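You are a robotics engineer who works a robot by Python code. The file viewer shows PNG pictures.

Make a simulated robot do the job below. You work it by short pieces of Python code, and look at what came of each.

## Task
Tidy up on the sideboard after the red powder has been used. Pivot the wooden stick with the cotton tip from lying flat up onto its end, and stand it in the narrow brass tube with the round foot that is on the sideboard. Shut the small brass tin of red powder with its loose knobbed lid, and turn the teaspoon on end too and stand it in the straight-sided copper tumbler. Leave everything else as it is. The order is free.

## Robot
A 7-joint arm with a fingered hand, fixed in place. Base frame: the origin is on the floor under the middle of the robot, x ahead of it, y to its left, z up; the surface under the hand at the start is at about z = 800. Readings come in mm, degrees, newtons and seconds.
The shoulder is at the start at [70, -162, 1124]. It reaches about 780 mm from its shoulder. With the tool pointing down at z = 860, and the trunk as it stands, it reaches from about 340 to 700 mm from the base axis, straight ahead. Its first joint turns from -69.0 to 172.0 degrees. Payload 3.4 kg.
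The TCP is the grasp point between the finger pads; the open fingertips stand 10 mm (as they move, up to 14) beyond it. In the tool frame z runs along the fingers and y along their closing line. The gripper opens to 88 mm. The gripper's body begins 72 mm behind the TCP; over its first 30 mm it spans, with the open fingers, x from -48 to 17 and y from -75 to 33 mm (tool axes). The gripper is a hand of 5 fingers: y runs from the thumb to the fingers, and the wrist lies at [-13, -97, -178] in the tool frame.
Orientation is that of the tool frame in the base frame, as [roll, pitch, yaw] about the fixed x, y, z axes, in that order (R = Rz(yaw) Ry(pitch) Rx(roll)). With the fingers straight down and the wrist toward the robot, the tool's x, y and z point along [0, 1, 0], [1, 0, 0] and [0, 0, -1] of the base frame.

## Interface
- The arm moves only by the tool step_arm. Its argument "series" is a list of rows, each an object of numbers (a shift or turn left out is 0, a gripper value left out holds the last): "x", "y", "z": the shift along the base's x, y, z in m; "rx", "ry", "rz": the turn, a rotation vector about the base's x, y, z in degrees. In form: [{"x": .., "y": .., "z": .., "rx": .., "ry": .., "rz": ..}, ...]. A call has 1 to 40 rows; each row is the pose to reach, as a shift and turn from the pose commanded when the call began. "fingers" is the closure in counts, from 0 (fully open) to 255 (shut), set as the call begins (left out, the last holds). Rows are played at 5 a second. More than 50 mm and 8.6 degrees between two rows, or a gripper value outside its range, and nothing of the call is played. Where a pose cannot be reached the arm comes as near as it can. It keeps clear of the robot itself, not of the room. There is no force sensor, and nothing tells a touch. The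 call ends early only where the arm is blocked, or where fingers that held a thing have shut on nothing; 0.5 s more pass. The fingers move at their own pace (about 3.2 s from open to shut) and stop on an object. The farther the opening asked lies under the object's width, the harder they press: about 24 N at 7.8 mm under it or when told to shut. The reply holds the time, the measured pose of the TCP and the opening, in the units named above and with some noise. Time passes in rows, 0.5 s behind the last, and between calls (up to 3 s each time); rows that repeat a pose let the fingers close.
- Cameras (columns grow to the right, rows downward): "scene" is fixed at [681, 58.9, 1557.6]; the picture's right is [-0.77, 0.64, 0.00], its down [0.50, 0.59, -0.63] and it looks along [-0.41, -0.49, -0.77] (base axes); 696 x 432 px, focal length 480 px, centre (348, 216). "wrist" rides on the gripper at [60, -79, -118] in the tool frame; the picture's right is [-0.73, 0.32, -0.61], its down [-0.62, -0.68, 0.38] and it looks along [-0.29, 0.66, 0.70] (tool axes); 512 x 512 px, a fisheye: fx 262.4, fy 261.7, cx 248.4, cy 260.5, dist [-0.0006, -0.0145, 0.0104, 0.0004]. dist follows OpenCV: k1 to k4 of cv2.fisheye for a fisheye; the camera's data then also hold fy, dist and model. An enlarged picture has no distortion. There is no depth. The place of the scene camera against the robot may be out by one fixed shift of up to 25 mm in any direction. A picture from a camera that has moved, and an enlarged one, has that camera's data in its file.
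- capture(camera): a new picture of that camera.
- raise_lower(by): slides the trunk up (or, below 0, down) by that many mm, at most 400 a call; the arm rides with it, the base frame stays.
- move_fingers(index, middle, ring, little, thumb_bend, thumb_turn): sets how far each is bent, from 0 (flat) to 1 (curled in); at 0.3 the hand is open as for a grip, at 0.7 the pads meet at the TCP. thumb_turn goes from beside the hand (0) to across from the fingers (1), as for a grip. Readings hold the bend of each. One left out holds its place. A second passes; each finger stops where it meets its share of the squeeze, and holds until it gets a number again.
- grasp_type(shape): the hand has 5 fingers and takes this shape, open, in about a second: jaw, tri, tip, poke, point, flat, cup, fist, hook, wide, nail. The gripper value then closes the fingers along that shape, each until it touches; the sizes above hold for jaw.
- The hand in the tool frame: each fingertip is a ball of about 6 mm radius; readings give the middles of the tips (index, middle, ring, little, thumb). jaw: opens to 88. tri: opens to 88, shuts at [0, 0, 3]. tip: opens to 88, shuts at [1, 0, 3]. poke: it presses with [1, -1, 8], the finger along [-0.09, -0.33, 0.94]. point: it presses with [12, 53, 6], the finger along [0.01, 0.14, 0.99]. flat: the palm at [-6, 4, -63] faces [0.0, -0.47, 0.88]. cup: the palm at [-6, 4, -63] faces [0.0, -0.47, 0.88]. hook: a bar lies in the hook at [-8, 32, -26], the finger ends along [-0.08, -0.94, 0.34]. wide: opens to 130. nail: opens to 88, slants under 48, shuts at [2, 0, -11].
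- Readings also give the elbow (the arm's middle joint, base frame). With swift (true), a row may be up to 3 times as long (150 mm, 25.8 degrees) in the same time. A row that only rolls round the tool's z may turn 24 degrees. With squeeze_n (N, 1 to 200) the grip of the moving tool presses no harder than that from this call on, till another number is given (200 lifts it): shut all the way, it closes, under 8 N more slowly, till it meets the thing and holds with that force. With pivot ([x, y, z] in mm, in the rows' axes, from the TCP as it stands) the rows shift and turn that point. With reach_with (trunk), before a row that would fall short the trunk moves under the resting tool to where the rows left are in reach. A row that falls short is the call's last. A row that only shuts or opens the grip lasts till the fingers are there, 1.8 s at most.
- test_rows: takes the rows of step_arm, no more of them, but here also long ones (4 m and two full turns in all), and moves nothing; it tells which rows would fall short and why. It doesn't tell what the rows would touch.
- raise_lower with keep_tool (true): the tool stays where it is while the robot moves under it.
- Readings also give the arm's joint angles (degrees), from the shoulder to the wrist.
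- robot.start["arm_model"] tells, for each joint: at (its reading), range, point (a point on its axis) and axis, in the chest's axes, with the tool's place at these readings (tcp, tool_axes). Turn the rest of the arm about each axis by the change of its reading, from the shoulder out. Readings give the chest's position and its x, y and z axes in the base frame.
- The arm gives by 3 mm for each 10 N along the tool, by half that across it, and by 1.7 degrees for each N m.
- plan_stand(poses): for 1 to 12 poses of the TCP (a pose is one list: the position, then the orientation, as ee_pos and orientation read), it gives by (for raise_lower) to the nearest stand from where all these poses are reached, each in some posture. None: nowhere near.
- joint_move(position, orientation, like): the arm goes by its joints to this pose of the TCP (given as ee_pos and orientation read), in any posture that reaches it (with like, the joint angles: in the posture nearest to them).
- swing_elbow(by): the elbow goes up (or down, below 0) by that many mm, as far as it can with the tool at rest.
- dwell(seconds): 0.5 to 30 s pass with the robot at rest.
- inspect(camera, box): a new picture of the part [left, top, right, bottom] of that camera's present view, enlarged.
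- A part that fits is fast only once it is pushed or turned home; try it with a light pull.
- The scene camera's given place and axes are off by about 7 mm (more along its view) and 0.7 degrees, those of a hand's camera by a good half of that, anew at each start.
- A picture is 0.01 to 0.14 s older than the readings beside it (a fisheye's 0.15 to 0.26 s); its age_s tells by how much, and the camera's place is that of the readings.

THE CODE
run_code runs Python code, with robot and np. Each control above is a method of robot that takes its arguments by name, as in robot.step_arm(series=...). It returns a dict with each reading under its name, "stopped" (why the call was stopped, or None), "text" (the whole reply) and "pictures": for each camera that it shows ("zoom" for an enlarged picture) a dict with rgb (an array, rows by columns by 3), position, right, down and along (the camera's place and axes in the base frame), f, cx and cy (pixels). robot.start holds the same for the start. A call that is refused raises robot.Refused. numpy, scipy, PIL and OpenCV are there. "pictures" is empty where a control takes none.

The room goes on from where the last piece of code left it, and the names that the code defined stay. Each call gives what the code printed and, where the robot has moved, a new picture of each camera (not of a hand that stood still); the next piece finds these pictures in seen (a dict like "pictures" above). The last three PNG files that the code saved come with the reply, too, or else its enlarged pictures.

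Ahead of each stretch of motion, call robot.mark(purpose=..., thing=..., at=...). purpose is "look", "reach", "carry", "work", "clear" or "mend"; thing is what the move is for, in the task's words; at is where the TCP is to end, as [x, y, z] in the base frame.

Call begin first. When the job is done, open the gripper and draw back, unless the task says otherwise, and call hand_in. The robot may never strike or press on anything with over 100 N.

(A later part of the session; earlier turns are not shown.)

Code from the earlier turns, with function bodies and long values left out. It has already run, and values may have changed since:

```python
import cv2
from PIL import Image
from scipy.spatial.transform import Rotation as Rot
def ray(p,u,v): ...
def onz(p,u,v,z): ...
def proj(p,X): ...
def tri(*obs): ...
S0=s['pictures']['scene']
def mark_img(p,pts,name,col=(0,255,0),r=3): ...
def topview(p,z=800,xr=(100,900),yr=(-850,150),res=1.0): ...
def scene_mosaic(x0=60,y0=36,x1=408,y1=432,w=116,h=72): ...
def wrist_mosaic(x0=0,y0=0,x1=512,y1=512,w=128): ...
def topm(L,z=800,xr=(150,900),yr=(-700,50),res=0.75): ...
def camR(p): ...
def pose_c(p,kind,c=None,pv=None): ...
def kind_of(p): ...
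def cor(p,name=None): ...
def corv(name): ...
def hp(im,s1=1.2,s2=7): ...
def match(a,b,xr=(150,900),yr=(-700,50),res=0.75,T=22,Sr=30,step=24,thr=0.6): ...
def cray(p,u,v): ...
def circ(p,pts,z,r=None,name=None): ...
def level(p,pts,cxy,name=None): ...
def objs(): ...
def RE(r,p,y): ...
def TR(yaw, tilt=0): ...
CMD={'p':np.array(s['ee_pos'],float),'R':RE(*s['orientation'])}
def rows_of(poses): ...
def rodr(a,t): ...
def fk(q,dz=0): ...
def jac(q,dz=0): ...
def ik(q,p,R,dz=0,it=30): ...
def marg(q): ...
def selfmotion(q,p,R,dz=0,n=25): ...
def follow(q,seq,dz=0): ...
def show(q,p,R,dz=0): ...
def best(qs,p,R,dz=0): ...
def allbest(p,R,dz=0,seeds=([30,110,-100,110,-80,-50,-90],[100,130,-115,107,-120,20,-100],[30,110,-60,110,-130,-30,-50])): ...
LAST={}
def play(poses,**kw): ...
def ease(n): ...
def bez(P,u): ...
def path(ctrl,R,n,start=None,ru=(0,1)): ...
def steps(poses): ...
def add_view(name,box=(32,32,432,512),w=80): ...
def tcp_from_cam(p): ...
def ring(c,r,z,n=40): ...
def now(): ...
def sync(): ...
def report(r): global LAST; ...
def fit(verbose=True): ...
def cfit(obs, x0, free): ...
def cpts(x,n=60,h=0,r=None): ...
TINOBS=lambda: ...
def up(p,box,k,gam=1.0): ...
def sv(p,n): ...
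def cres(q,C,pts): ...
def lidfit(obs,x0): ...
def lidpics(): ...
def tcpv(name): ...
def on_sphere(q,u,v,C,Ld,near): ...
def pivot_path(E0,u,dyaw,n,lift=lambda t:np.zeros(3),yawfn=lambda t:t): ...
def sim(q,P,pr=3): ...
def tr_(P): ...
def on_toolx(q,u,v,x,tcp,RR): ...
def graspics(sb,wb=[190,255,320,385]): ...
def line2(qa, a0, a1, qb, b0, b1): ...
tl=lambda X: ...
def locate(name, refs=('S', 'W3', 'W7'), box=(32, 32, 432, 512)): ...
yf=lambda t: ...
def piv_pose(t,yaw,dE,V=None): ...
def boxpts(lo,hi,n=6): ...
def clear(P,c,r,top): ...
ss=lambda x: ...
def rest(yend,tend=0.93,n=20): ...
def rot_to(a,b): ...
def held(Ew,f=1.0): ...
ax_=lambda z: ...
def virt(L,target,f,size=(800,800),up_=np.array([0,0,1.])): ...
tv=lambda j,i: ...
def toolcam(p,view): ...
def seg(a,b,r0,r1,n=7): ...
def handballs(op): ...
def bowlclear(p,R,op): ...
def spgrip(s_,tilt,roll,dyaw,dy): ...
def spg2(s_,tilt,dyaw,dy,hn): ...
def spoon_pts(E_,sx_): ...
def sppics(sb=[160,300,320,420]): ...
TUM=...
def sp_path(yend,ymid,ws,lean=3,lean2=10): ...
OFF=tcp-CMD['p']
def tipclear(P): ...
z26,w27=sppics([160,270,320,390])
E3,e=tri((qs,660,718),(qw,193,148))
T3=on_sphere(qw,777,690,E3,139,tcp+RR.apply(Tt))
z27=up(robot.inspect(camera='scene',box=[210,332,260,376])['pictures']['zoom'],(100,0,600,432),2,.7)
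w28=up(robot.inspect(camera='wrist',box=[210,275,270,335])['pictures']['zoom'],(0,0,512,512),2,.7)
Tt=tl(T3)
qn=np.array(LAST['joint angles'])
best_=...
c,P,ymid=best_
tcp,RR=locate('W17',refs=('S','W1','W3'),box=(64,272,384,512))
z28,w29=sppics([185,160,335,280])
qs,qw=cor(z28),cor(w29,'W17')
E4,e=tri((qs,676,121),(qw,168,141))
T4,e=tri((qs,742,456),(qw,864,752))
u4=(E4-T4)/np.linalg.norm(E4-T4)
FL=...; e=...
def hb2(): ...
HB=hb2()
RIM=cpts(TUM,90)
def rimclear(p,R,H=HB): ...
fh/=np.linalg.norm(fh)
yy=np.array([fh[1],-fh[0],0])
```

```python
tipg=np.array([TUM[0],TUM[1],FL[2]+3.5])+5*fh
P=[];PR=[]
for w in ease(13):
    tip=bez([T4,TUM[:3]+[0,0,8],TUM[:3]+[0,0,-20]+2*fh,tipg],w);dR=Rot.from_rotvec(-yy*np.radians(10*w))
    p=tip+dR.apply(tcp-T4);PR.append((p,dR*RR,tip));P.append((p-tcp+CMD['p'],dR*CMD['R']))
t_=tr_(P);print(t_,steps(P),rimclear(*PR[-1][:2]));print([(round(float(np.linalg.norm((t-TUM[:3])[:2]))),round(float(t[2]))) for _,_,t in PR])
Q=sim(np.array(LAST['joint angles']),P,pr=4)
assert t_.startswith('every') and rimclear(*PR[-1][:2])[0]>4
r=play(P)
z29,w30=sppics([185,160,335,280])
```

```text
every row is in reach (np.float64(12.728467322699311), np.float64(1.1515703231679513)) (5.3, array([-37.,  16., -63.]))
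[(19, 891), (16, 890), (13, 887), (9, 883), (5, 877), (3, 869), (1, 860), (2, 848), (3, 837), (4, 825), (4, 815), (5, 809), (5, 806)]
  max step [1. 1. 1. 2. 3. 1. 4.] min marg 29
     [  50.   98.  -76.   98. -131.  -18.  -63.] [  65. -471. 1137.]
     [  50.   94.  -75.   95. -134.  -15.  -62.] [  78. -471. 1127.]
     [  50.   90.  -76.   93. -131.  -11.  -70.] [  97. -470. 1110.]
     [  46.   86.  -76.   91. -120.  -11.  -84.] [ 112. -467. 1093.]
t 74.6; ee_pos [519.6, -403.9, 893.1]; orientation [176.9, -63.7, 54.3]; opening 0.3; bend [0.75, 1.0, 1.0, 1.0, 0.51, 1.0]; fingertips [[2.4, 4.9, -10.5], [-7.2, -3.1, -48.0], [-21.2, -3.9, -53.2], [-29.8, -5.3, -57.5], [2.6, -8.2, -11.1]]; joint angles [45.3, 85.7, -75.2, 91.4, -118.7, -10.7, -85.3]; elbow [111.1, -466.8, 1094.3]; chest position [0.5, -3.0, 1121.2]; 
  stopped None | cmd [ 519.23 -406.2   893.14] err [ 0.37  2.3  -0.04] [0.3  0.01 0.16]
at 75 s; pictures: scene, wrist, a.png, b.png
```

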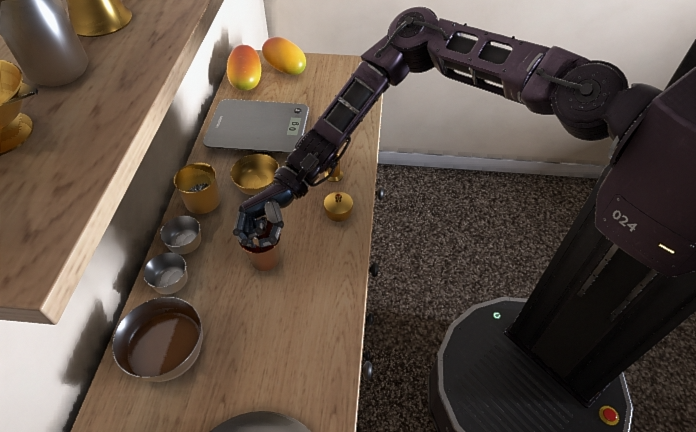

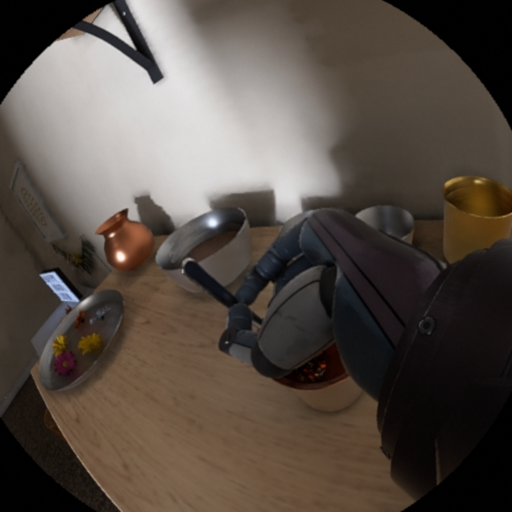

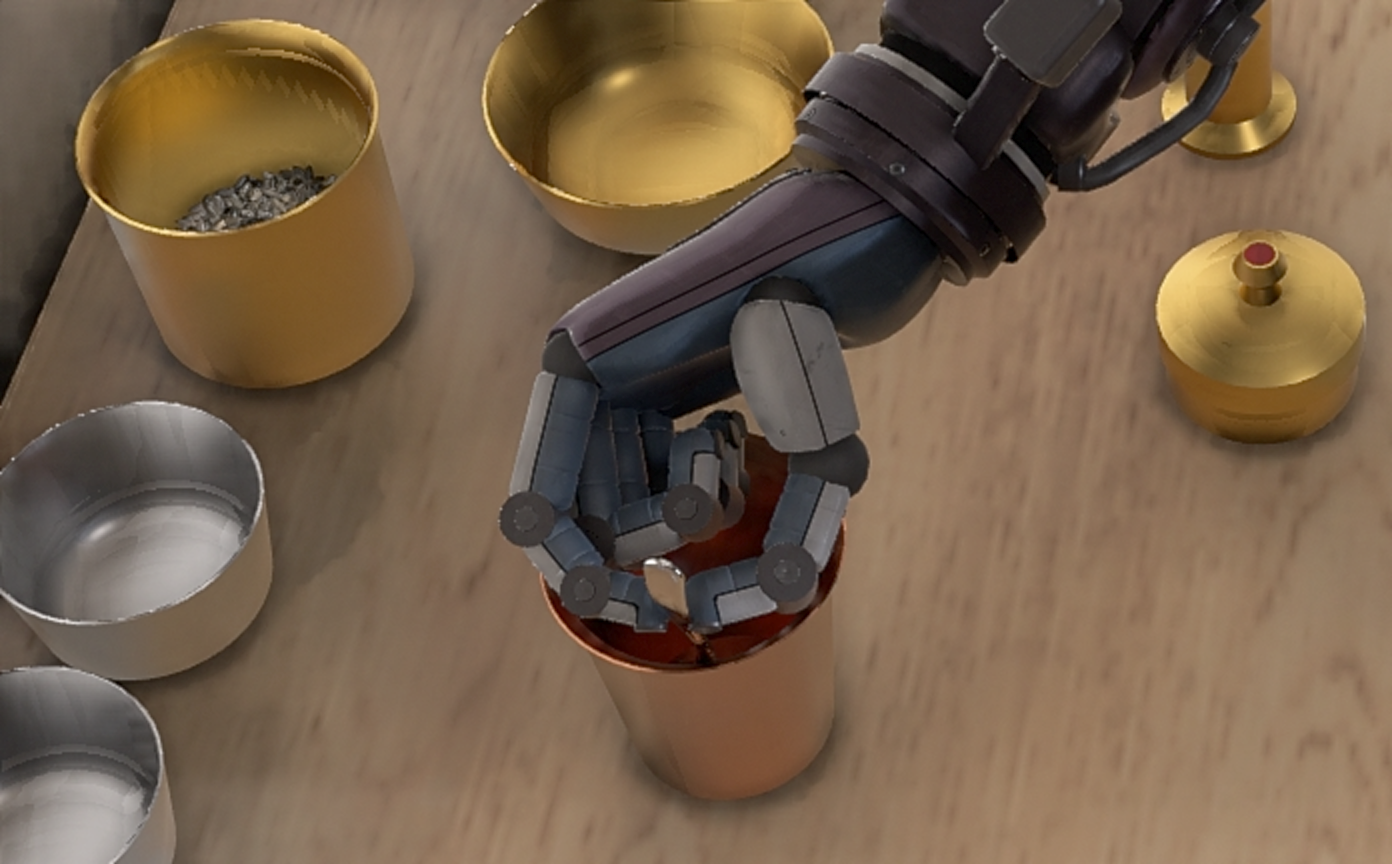

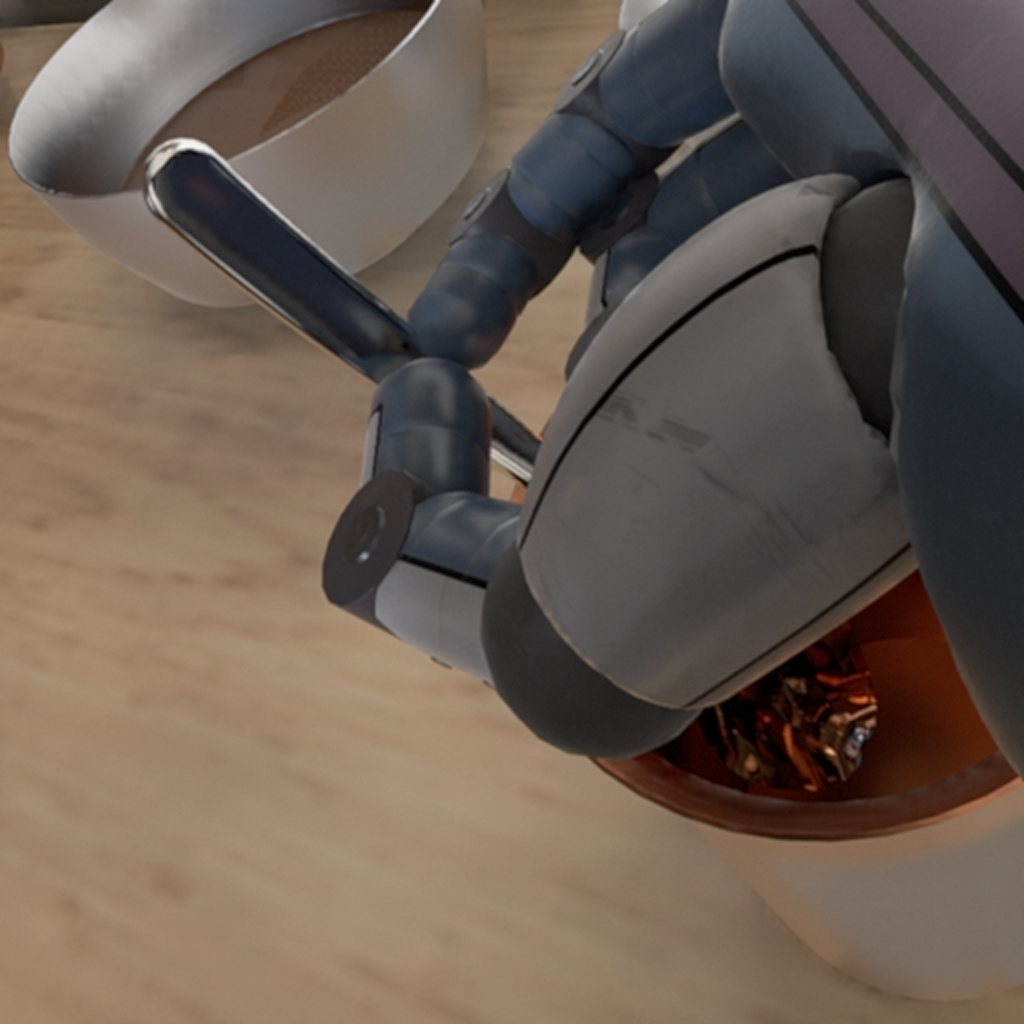

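```python
p0=CMD['p'].copy();R0=CMD['R']
P=[(p0,R0),(p0,R0),(p0-1*fh+[0,0,1],R0),(p0-3*fh+[0,0,4],R0)]
g=p0-50*fh-45*yy+[0,0,115]
P+=path([p0-22*fh+[0,0,36],p0-48*fh+[0,0,80],g],R0,11,start=P[-1])
t_=tr_(P);print(t_,steps(P),[rimclear(p,R)[0] for p,R in P[:8]]);assert t_.startswith('every')
robot.mark(purpose='clear',thing='teaspoon',at=list(map(float,g)))
r=play(P,fingers=0)
z30=up(robot.inspect(camera='scene',box=[215,190,365,285])['pictures']['zoom'],(0,0,696,432),2,.8);sv(z30,'a.png')
w31=up(robot.inspect(camera='wrist',box=[180,250,400,470])['pictures']['zoom'],(0,0,512,512),2,.8);sv(w31,'b.png')
```

```text
every row is in reach (np.float64(18.054440113191763), np.float64(0.0)) [5.4, 5.4, 6.2, 8.7, 10.4, 15.7, 24.0, 35.2]
t 80.0; ee_pos [451.0, -414.6, 1009.4]; orientation [177.0, -63.6, 54.0]; opening 82.1; bend [0.3, 0.93, 0.95, 0.96, 0.36, 0.98]; fingertips [[1.2, 50.7, 1.6], [-6.7, -2.8, -39.5], [-21.3, -6.2, -45.9], [-31.0, -7.7, -52.4], [0.2, -50.3, 0.6]]; joint angles [41.2, 108.2, -64.7, 109.3, -140.4, -8.8, -54.1]; elbow [34.0, -464.5, 1182.7]; chest position [0.3, -4.0, 1121.1]; 
  stopped None | cmd [ 452.72 -416.25 1008.14] err [-1.72  1.65  1.26] [ 0.24  0.11 -0.05]
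at 81 s; pictures: scene, wrist, a.png, b.png
```

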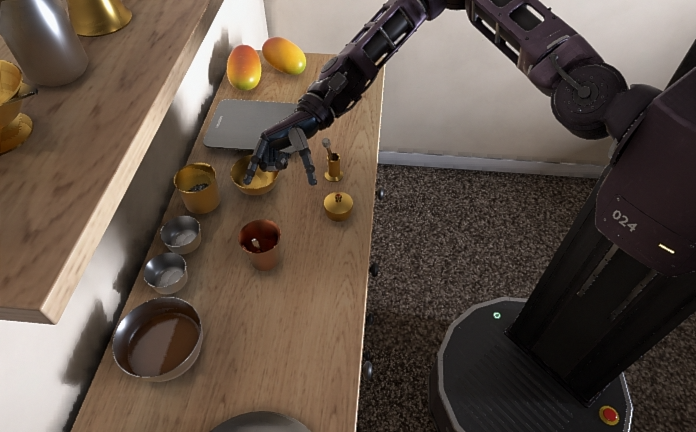

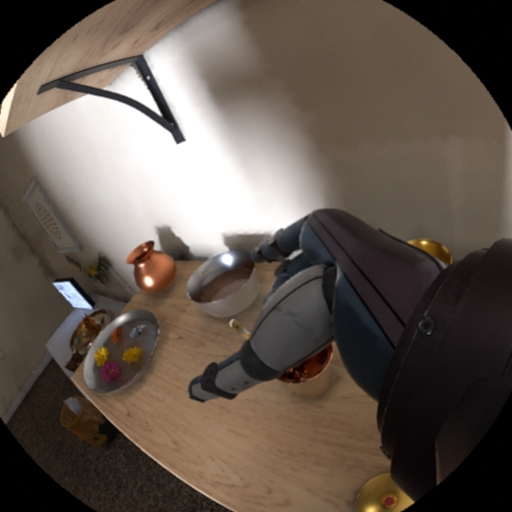

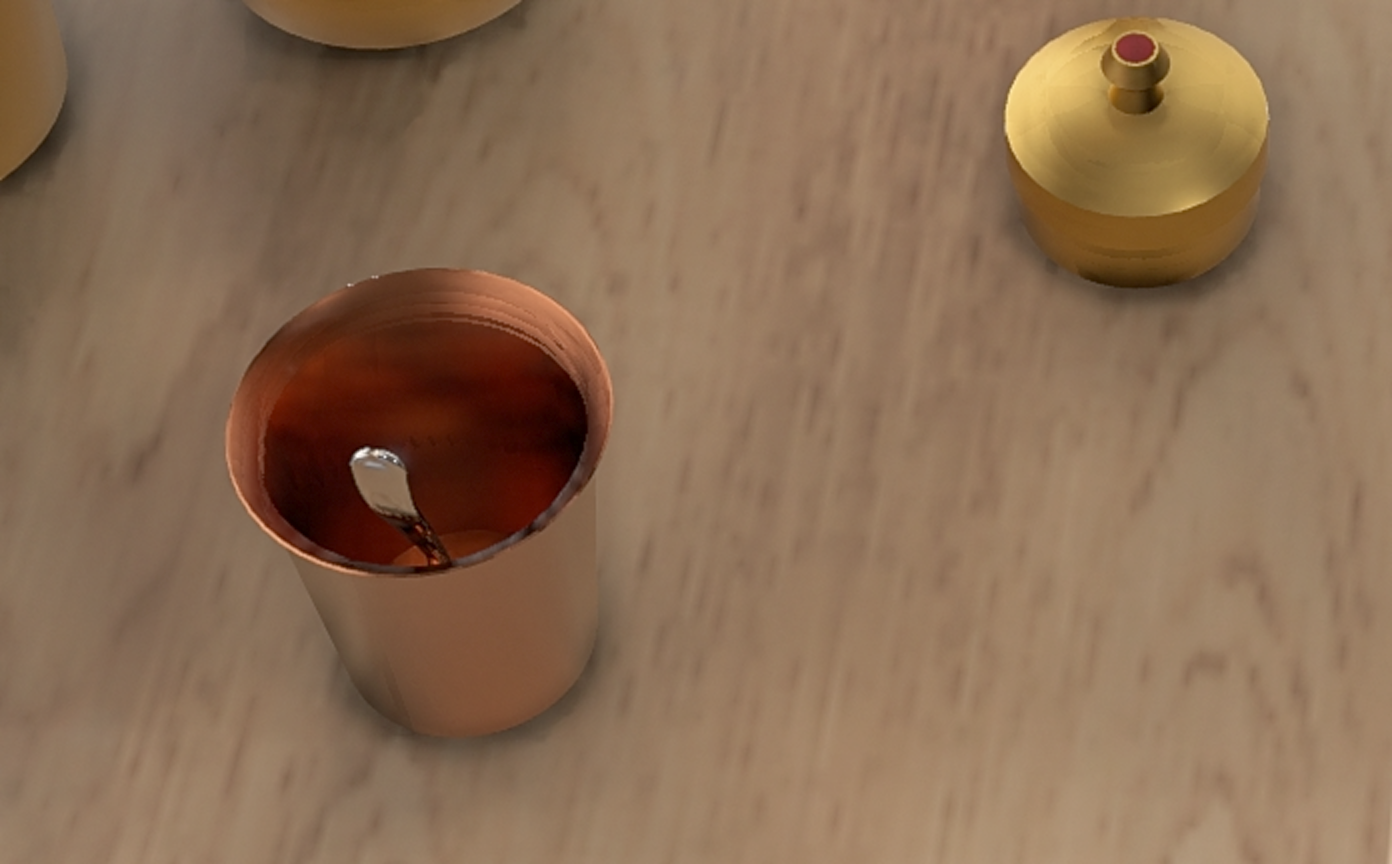

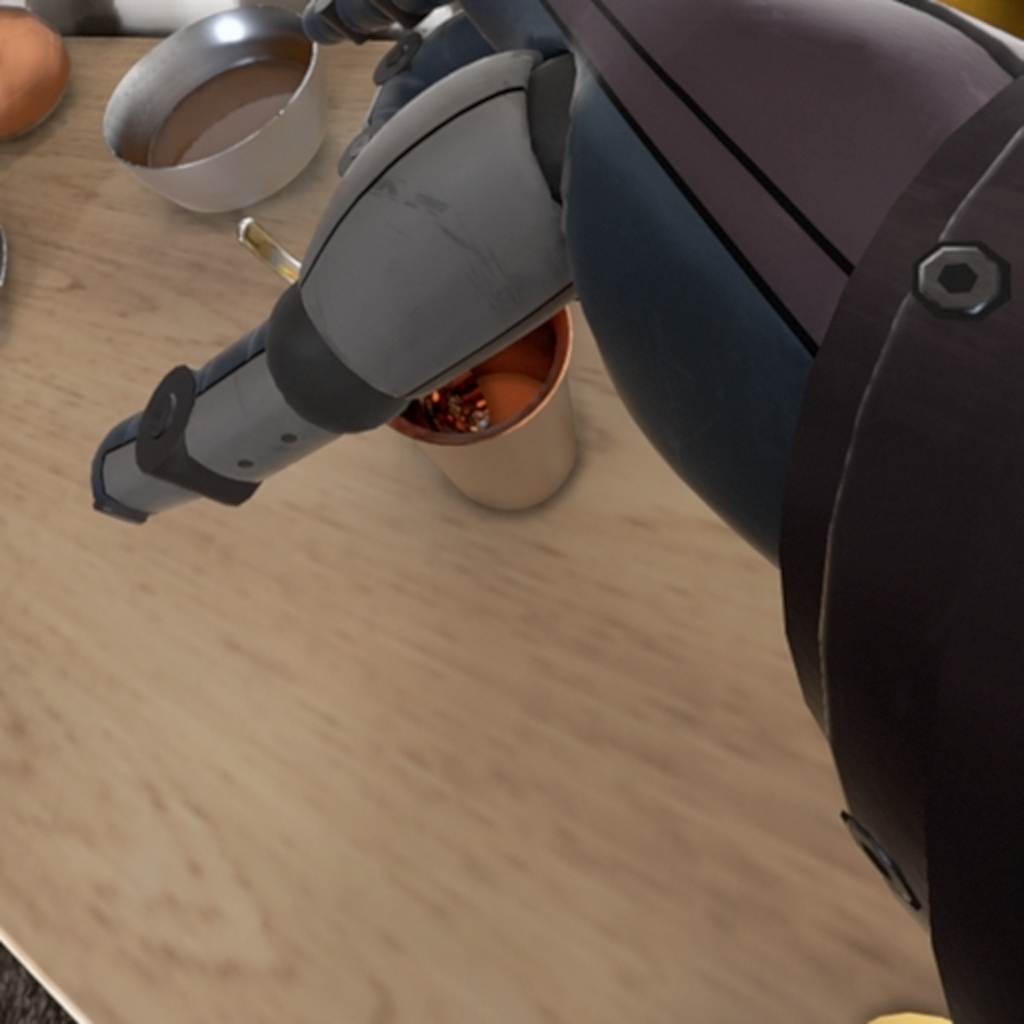

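```python
E5,e=tri((cor(z30),378,455),(cor(w31),243,224));T5=onz(cor(w31),483,420,804);v=E5-T5;print('spoon',E5,e,T5,np.linalg.norm(v),'lean',np.degrees(np.arccos(v[2]/np.linalg.norm(v))))
zf=up(robot.inspect(camera='scene',box=[290,130,385,228])['pictures']['zoom'],(150,0,550,432),2,.9);sv(zf,'a.png')
Sf=robot.capture(camera='scene')['pictures']['scene']
Image.fromarray(cv2.resize(np.hstack([S0['rgb'][:,:400],Sf['rgb'][:,:400]]),None,fx=1.8,fy=1.8)).save('b.png')
```

```text
spoon [ 520.88 -397.15  934.4 ] [0.02990001738927057, 0.029900017389248277] [ 500.39 -436.2   804.  ] 137.65483566912647 lean 18.68596048134574
at 84 s; pictures: a.png, b.png
```

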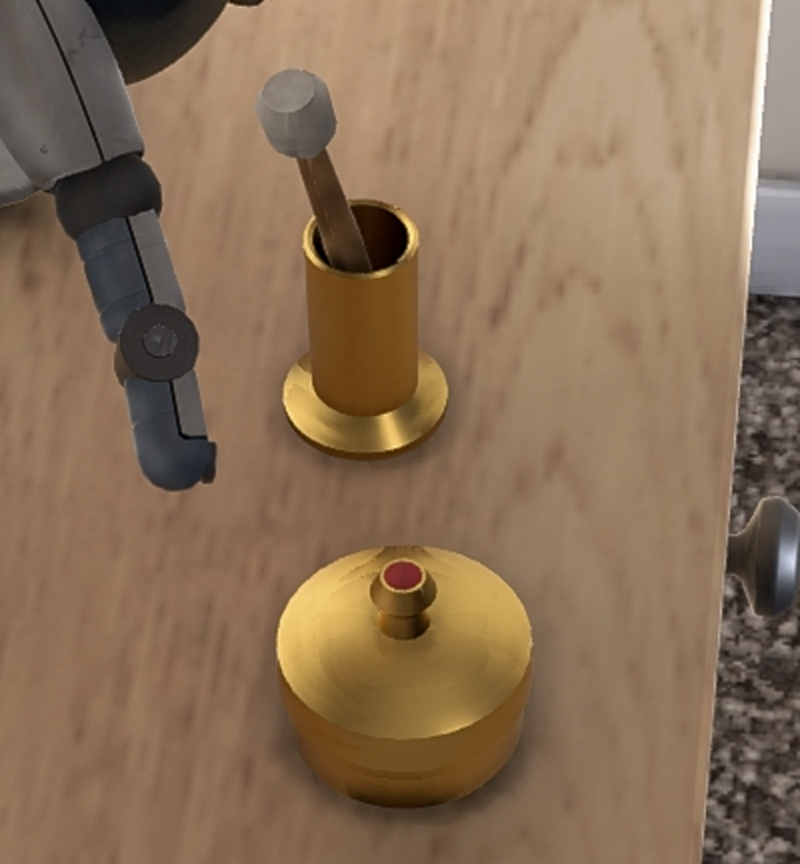

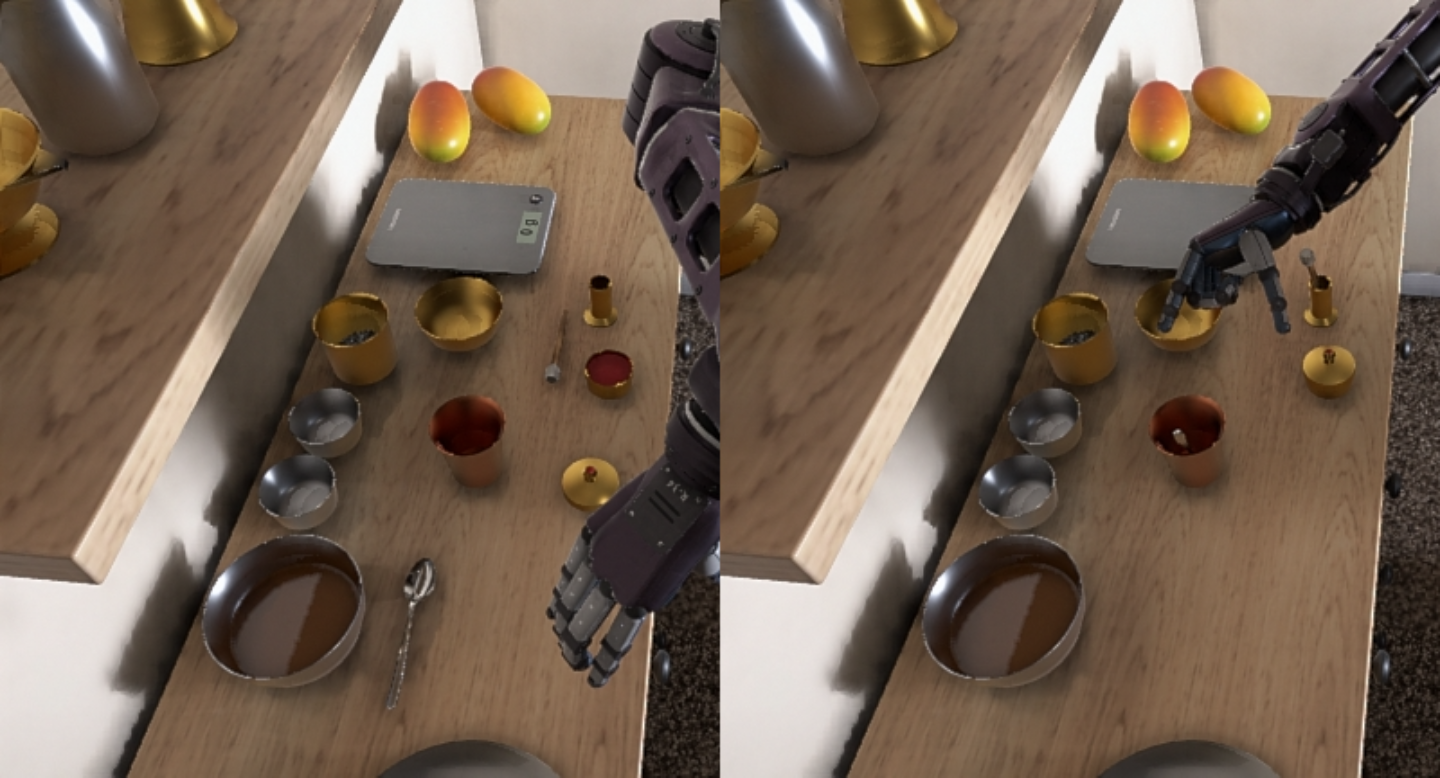

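Request:
hand_in()

```text
Handed in.
```

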